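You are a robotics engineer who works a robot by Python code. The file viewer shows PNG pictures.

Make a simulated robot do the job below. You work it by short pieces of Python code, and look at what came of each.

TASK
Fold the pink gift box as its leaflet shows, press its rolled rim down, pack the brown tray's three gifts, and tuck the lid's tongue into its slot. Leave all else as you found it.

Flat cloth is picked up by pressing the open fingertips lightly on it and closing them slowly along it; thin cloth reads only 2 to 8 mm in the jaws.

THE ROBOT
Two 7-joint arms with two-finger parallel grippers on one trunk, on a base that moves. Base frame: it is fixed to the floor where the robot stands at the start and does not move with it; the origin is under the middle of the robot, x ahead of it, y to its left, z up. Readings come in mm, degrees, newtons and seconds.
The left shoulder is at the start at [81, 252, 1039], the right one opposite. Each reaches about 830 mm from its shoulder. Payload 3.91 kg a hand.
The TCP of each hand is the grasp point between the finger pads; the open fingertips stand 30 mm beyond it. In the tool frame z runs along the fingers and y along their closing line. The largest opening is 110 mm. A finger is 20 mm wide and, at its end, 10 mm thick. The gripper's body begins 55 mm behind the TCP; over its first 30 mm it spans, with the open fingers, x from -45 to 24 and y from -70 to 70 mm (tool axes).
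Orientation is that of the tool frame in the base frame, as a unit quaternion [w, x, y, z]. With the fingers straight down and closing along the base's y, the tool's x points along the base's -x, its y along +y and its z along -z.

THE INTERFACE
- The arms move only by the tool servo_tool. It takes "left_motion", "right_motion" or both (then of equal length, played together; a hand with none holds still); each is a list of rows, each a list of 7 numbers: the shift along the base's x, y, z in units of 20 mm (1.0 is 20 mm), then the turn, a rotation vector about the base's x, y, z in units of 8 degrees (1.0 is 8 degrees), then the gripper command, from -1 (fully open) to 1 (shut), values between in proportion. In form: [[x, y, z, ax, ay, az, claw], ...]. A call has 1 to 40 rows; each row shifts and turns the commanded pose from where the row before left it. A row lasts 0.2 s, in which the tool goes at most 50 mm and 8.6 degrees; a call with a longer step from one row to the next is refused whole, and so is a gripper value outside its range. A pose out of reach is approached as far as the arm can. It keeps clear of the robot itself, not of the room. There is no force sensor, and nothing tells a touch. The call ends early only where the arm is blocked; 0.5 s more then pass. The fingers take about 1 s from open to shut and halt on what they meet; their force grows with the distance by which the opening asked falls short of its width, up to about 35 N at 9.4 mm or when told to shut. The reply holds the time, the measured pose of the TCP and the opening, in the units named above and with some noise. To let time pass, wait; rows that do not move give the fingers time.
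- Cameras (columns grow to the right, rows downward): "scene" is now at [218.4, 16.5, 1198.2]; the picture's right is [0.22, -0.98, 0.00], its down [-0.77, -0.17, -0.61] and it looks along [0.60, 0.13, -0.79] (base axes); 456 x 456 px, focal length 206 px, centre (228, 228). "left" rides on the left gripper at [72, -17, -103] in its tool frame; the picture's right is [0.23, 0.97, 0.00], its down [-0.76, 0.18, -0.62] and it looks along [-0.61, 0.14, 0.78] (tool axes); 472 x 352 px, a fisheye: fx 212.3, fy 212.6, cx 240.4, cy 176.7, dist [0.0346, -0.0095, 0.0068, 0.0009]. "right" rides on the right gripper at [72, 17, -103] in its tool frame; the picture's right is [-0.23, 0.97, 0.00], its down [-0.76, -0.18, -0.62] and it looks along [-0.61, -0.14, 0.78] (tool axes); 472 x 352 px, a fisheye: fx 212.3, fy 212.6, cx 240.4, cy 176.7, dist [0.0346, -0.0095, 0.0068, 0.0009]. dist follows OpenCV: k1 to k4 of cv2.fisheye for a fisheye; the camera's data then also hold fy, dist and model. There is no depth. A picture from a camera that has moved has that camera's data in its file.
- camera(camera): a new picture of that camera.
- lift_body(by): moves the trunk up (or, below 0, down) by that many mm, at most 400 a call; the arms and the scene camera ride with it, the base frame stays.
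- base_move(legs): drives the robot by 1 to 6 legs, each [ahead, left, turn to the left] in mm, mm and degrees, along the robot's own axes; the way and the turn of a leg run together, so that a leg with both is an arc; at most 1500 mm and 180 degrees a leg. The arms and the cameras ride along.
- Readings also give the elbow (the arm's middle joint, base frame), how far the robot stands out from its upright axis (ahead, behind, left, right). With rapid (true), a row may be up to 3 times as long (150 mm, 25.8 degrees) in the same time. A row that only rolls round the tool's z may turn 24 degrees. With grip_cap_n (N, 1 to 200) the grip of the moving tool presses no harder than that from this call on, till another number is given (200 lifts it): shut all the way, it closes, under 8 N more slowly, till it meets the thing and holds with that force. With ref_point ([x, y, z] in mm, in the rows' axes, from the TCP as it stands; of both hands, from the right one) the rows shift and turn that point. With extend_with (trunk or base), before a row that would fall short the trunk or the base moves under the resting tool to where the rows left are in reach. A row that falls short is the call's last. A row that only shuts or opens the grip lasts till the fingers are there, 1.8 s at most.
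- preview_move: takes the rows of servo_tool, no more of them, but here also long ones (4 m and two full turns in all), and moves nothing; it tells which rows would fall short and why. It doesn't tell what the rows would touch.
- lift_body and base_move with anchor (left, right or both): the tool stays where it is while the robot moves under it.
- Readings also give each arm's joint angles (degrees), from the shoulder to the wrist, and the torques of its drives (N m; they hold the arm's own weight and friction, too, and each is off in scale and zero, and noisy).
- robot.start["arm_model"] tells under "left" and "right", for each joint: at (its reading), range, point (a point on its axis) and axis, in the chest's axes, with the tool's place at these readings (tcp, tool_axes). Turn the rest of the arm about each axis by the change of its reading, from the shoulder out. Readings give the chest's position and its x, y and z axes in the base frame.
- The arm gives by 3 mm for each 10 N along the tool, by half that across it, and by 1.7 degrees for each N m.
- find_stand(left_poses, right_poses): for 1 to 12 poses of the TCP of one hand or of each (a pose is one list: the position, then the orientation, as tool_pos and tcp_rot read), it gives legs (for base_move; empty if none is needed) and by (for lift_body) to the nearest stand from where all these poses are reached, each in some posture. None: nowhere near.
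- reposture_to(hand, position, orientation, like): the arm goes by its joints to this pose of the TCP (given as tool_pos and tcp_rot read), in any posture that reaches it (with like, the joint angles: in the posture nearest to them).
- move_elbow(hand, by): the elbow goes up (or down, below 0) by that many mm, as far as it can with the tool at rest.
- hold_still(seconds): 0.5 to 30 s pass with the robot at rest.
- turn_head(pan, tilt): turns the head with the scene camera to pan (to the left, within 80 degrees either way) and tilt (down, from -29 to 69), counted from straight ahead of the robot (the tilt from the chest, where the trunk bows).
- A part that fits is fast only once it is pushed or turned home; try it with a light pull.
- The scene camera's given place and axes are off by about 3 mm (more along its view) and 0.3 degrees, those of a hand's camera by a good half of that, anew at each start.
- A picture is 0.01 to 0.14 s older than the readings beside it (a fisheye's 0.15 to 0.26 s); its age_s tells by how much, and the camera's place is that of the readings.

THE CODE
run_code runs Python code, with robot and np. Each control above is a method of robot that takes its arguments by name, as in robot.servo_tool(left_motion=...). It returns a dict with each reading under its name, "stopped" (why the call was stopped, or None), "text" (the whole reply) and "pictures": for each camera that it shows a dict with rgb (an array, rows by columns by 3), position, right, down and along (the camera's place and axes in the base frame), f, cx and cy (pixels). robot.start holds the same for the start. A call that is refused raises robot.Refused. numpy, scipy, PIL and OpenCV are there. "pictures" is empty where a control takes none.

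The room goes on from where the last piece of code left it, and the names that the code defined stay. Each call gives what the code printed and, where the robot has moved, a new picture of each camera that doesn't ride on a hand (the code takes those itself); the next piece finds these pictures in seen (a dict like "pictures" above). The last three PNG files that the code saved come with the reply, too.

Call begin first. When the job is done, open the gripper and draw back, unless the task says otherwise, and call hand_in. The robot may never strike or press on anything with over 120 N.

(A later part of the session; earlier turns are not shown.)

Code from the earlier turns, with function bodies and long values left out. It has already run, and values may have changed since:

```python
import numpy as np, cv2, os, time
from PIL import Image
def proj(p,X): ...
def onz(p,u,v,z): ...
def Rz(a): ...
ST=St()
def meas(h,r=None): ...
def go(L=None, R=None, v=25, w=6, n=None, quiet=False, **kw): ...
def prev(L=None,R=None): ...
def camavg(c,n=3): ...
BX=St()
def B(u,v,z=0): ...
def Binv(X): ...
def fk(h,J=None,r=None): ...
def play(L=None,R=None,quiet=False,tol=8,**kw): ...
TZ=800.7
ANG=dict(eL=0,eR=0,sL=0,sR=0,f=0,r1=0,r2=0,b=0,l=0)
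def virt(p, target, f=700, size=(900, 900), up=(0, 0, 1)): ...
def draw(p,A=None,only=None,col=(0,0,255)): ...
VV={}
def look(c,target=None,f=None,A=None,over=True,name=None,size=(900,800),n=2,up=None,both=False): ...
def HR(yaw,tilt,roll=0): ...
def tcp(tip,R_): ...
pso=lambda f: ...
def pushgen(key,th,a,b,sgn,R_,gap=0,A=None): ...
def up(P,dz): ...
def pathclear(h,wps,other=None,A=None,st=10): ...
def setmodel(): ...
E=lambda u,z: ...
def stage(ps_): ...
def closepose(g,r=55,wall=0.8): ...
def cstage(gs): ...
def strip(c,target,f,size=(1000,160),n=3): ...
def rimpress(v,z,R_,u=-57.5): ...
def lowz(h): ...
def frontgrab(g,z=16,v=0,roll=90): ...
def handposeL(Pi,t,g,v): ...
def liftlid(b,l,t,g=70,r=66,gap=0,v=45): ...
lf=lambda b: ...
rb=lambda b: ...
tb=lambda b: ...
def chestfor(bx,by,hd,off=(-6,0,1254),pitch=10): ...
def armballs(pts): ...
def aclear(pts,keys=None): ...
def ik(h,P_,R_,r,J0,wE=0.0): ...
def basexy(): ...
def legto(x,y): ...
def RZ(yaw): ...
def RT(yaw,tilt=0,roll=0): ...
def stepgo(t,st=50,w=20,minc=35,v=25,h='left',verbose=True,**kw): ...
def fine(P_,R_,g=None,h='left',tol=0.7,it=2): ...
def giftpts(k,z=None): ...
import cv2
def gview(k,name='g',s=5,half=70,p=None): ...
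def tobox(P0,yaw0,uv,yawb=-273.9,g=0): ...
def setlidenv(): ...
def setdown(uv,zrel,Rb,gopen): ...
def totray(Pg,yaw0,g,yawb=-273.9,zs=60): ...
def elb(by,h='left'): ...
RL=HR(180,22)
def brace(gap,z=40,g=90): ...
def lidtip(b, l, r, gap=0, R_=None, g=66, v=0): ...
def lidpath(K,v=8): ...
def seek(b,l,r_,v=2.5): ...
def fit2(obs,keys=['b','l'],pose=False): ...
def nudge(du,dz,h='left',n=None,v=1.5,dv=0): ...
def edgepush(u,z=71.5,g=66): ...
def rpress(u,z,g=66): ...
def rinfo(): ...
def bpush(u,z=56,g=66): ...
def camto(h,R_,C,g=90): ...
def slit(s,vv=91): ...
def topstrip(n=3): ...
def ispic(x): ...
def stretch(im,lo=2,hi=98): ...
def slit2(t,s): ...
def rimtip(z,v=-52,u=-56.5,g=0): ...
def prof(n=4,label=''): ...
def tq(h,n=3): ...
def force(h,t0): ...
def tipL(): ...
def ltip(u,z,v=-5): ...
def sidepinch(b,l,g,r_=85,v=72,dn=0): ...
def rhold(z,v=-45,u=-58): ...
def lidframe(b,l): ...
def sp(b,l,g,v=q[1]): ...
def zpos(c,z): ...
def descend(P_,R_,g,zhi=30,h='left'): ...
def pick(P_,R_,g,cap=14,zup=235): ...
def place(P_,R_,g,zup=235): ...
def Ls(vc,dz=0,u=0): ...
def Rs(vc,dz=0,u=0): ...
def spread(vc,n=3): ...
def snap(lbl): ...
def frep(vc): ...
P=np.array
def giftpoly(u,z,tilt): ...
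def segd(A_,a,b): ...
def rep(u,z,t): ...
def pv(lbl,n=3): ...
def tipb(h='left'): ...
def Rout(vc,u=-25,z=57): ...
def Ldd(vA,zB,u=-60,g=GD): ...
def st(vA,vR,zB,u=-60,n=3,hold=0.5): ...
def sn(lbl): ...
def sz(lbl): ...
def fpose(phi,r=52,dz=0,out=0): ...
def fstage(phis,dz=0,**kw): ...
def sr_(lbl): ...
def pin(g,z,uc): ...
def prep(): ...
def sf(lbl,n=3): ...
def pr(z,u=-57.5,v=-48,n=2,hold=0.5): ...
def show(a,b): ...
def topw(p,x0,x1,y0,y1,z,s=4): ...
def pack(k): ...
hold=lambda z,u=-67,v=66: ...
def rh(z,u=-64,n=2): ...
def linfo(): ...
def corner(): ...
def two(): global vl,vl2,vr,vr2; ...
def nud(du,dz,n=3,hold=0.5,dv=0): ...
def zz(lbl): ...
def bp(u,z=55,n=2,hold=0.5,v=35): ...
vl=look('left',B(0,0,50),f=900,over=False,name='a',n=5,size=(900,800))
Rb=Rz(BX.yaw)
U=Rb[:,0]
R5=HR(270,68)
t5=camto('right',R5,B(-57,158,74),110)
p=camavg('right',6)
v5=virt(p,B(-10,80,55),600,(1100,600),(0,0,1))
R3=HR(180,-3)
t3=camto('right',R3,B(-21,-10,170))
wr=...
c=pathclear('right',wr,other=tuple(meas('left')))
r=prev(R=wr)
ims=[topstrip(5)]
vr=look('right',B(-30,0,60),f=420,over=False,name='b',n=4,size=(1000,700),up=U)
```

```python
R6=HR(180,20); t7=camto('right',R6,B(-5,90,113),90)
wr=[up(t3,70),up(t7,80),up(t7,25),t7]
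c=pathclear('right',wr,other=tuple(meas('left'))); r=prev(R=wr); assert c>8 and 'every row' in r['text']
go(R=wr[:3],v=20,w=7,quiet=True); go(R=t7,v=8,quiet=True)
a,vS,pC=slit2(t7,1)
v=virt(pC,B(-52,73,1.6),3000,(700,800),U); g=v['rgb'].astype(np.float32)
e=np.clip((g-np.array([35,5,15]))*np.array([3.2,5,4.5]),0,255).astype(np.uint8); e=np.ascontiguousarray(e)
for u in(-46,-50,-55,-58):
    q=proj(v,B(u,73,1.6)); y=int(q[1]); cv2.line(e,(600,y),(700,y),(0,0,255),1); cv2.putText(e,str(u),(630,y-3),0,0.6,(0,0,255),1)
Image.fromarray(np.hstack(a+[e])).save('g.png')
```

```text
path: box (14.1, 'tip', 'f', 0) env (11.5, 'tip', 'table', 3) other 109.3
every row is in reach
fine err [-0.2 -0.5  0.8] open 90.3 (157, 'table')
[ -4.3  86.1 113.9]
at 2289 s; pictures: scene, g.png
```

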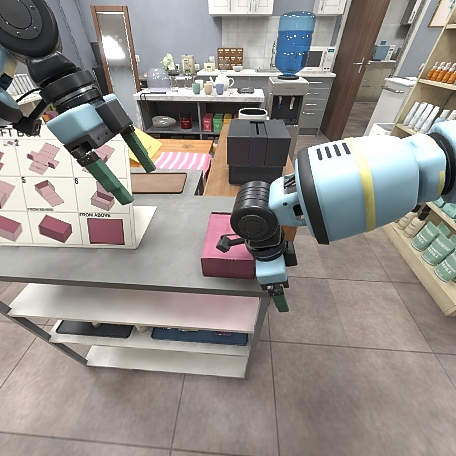

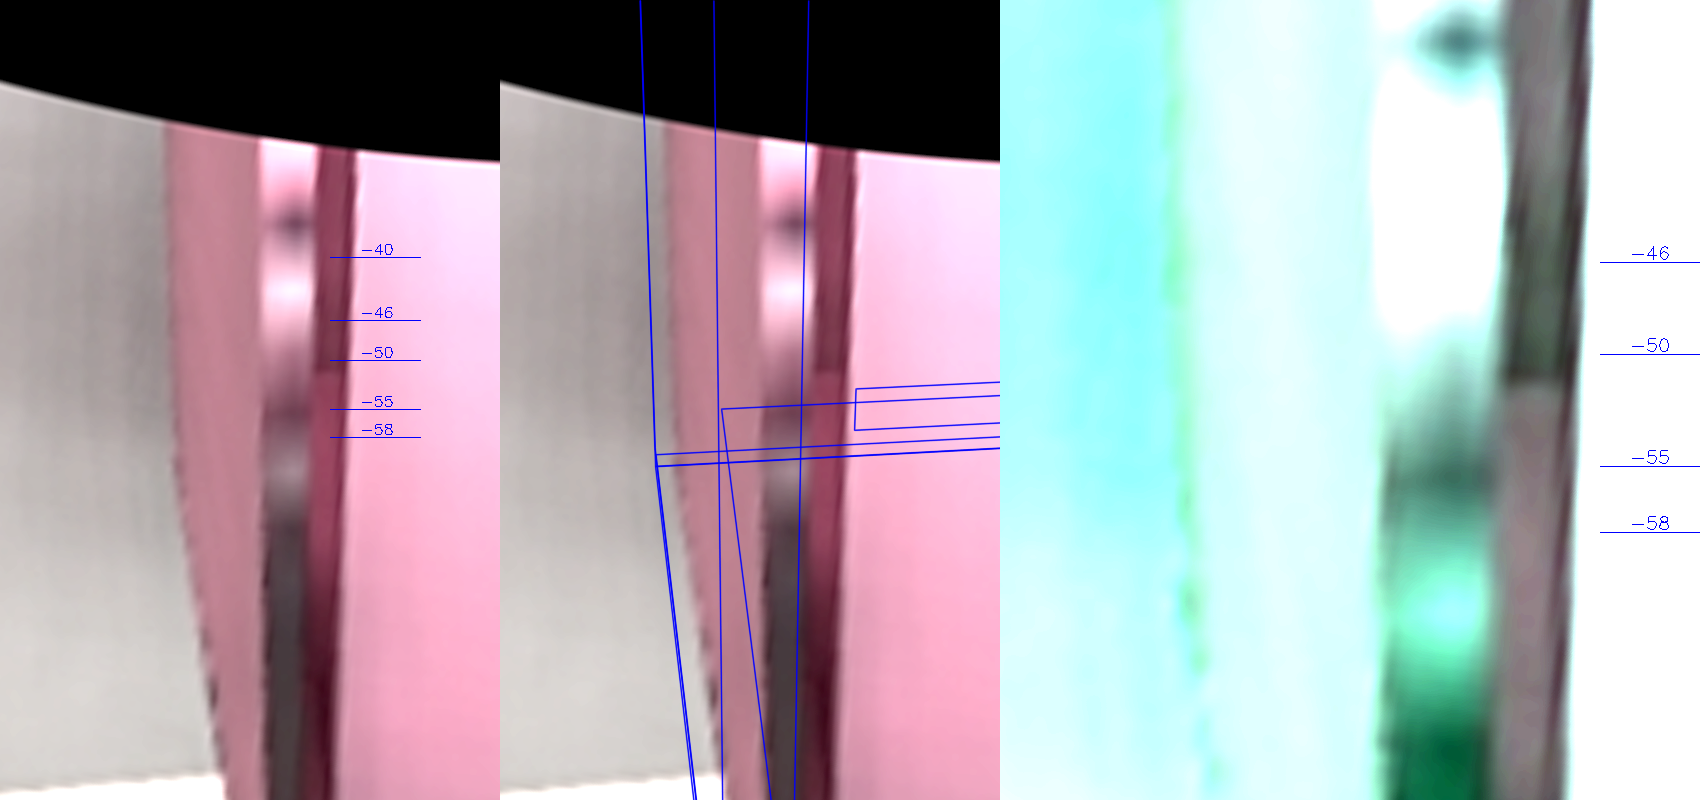

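```python
outs=[]
for vv in(85,82):
    t7=camto('right',R6,B(-5,vv,113),90); go(R=t7,v=2,quiet=True); robot.hold_still(seconds=0.8)
    pC=camavg('right',10); print(Binv(pC['position']))
    v=virt(pC,B(-52,75,1.6),2400,(500,800),U); g=v['rgb'].astype(np.float32)
    c=g[150:650,200:330].reshape(-1,3); lo=np.percentile(c,2,axis=0)
    e=np.ascontiguousarray(np.clip((g-lo+6)*P([2.6,4,3.6]),0,255).astype(np.uint8))
    for u in(-46,-50,-54,-58,-62):
        q=proj(v,B(u,75,1.6)); y=int(q[1]); cv2.line(e,(420,y),(500,y),(0,0,255),1); cv2.putText(e,str(u),(440,y-3),0,0.6,(0,0,255),1)
    outs+=[e]; 
    VV[f's{vv}']=(v,pC)
Image.fromarray(np.hstack(outs)).save('g.png')
v=virt(pC,B(-50,70,40),700,(900,900),U); Image.fromarray(np.hstack([v['rgb'],draw(v)])).save('h.png'); vH=v
```

```text
[ -4.7  81.  113.6]
[ -5.4  78.3 113.1]
at 2292 s; pictures: scene, g.png, h.png
```

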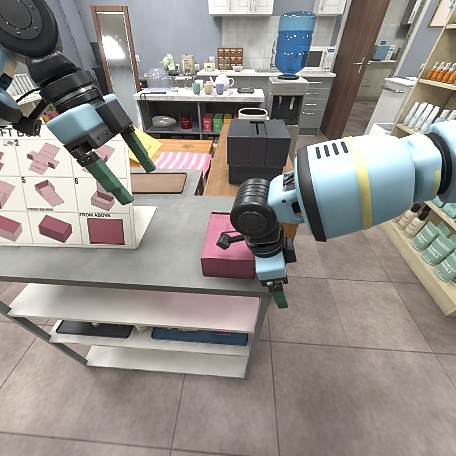

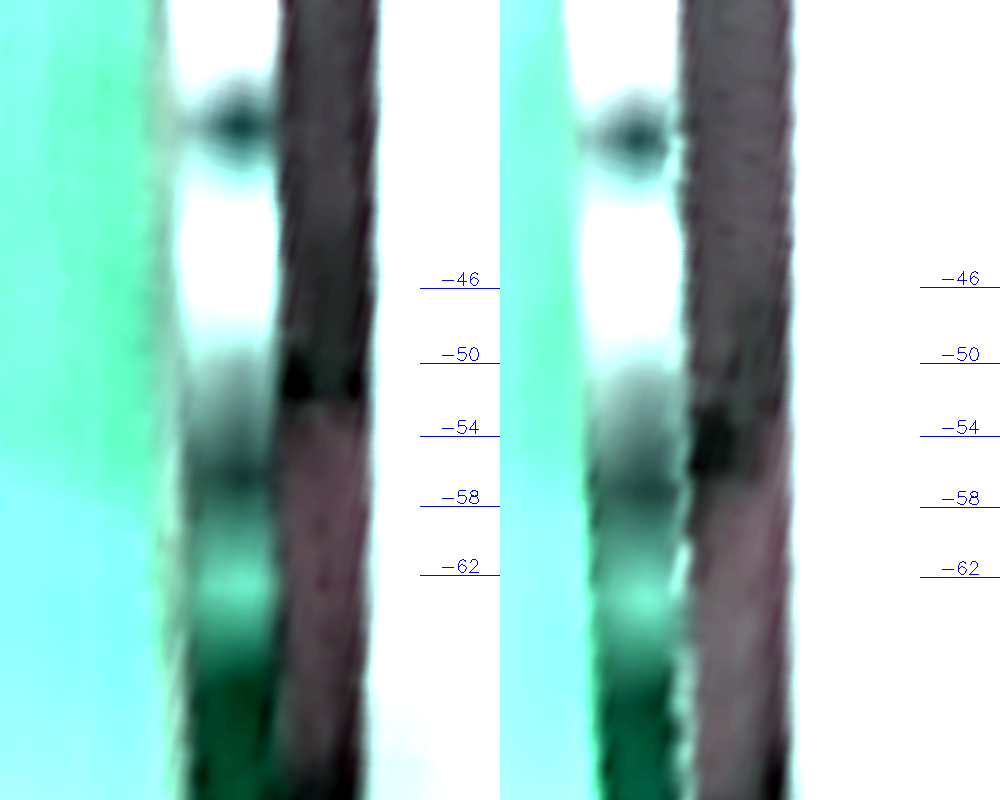

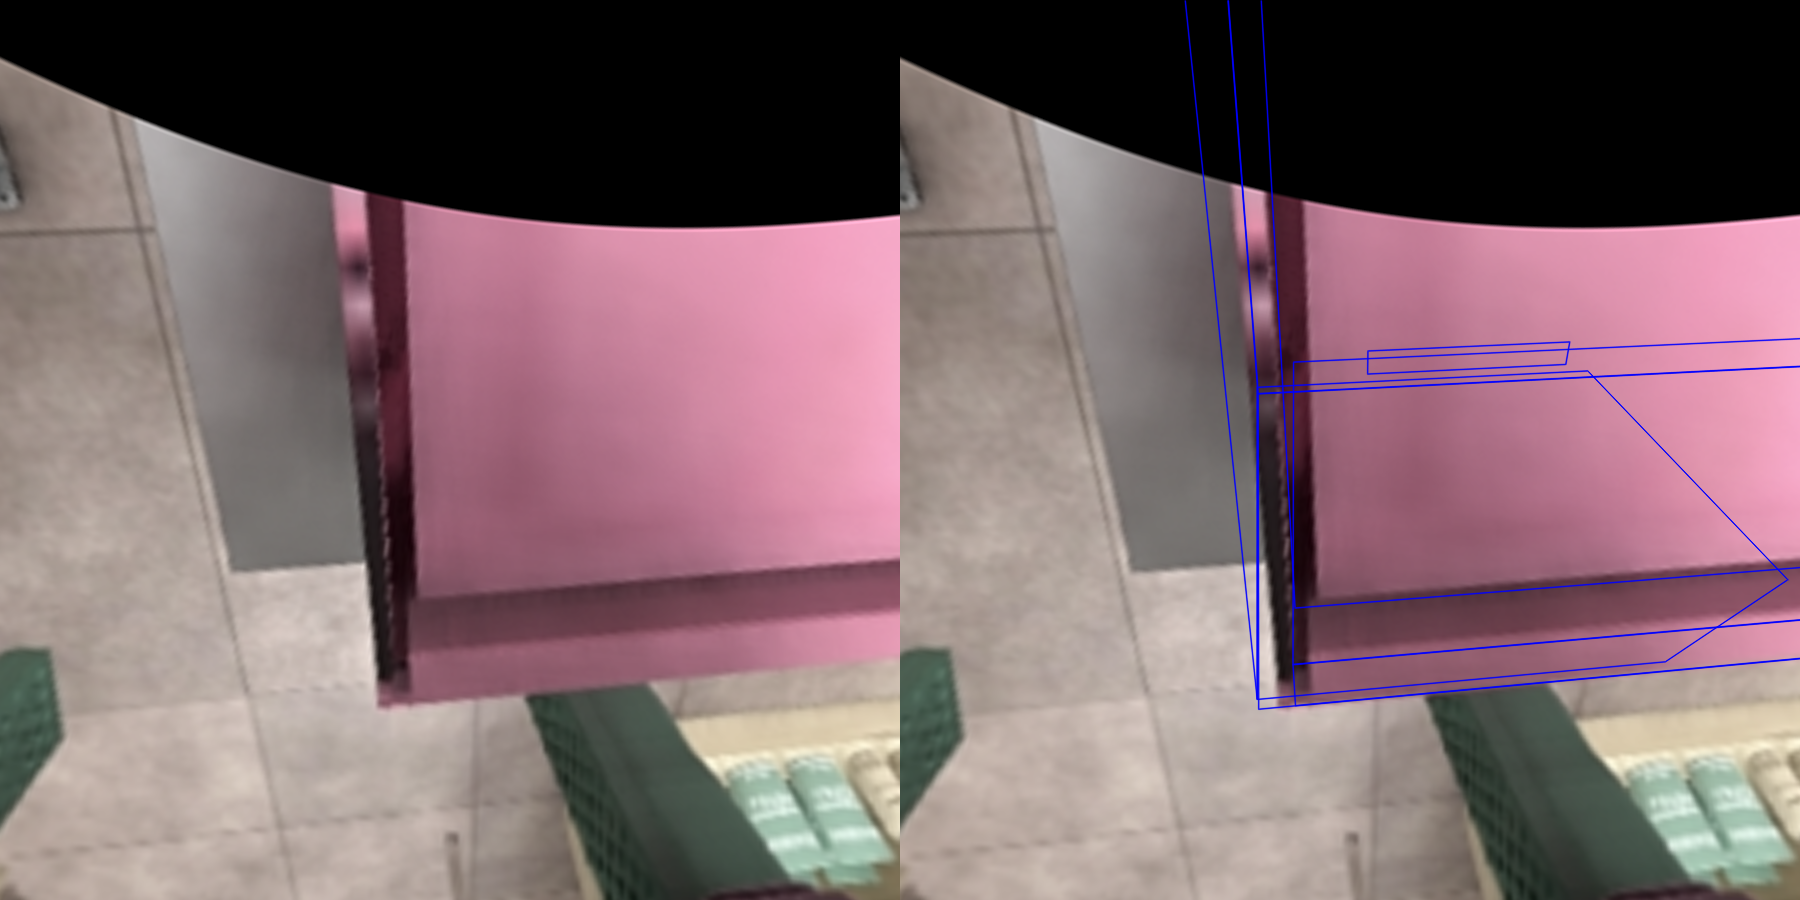

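```python
go(R=[up(t7,40),up(t7,130)],v=15,quiet=True)
wr=[(P([400,-140,1010.]),HR(200,10),110),(P([360,-230,1020.]),HR(240,10),110)]
c=pathclear('right',wr,other=tuple(meas('left'))); r=prev(R=wr)
if c>20 and 'every row' in r['text']:
    for w in wr: stepgo(w,h='right',st=70,w=25,verbose=False)
wl=[(P([380,330,1060.]),HR(210,10),110),(P([340,400,1060.]),HR(250,5),110)]
c=pathclear('left',wl,other=tuple(meas('right'))); r=prev(L=wl)
if c>20 and 'every row' in r['text']:
    for w in wl: stepgo(w,st=70,w=25,verbose=False)
play(L=[(ST.cmd['left'][0],ST.cmd['left'][1],110)]*3,R=[(ST.cmd['right'][0],ST.cmd['right'][1],110)]*3,grip_cap_n=200)
robot.hold_still(seconds=20)
vs=look('scene',B(0,0,40),f=1800,over=False,name='a',n=5)
vt=look('scene',P([640,330,850.]),f=800,over=False,name='b',n=5,size=(1200,800))
```

```text
path: box (1000000000.0, None) env (142.6, 'tip', 'table', 0) other 127.8
every row is in reach
path: box (1000000000.0, None) env (122.3, 'tip', 'leaf', 0) other 400.3
every row is in reach
left pos [ 341.6  398.5 1058.6] err [ 1.6 -1.5 -1.4] roterr [ 0.2  0.  -0.1] open 108.8 J [ 145.   61.  -78.  112.  110. -110.   32.]
right pos [ 360.1 -228.3 1022.1] err [0.1 1.7 2.1] roterr [ 0.2 -0.1  0.1] open 110.0 J [ 155.   62.  -97.  115.  102. -102.   86.]
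clock 2303.5 stopped None
at 2324 s; pictures: scene, a.png, b.png
```

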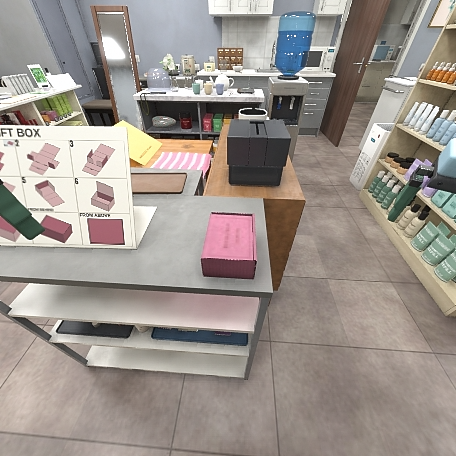

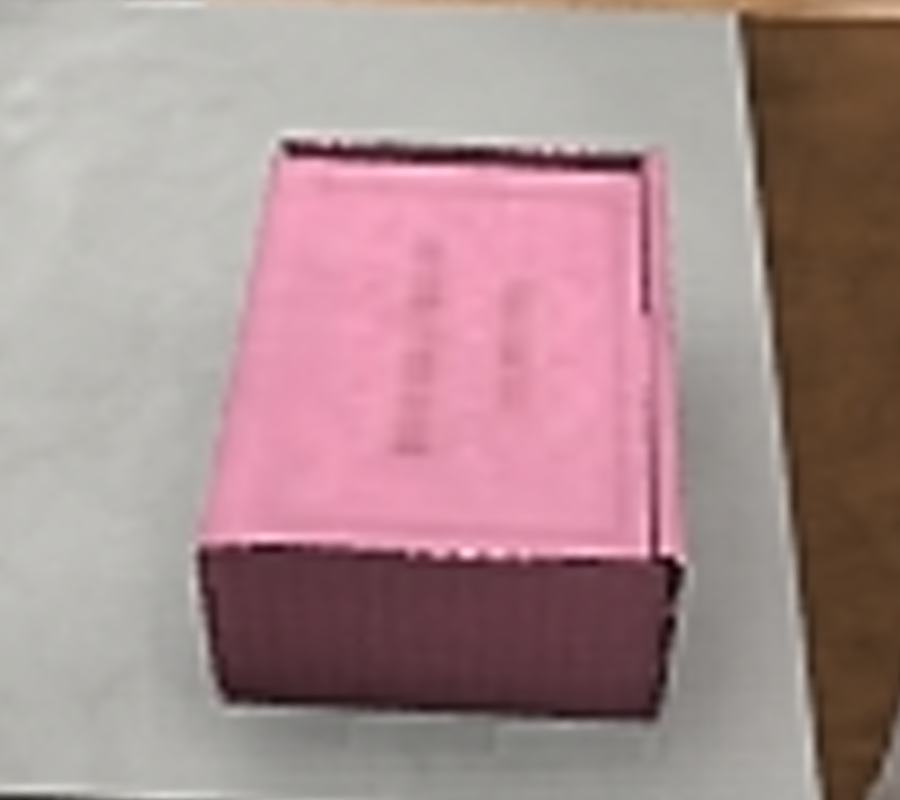

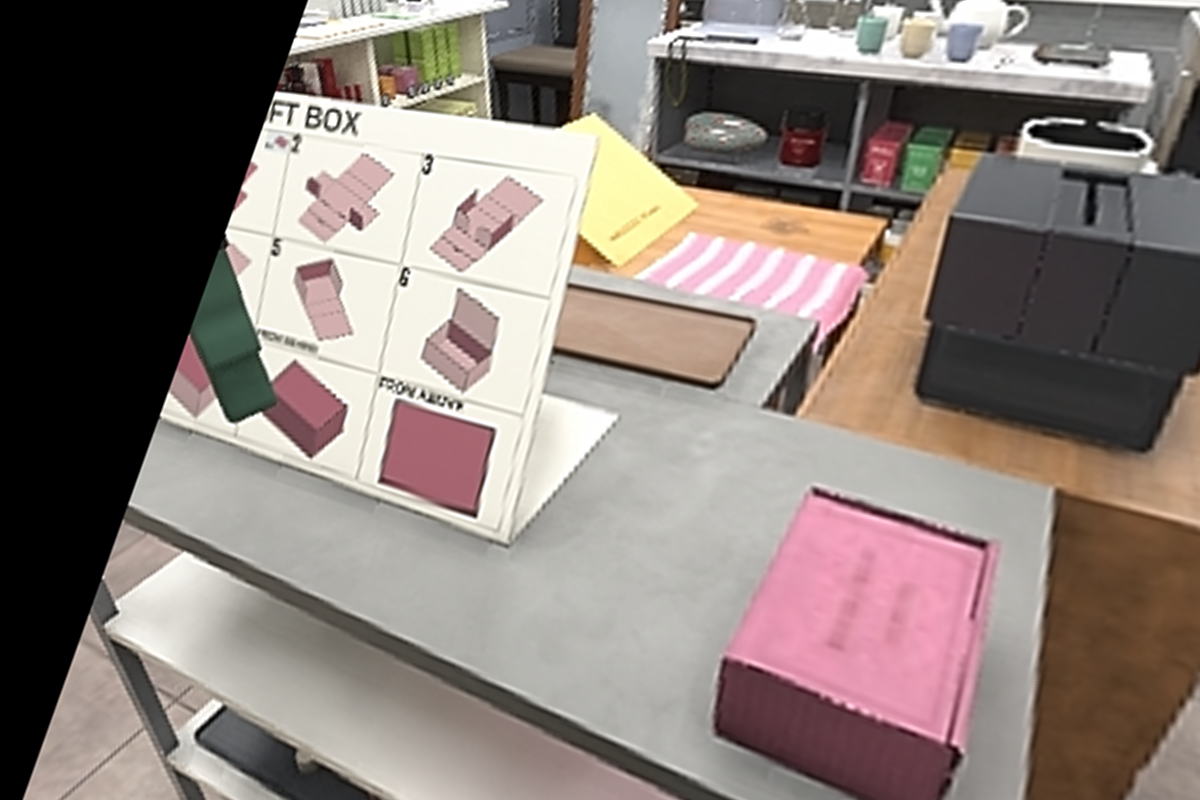

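```python
print(np.round(onz(vt,510,543,TZ),1), 'box',np.round(BX.o,1),round(BX.yaw,1))
```

```text
[502.8 341.2 800.7] box [488.9  90.5 800.7] 85.6
at 2324 s; pictures: none, as the robot has not moved
```

Request:
hand_in()

```text
Handed in.
```

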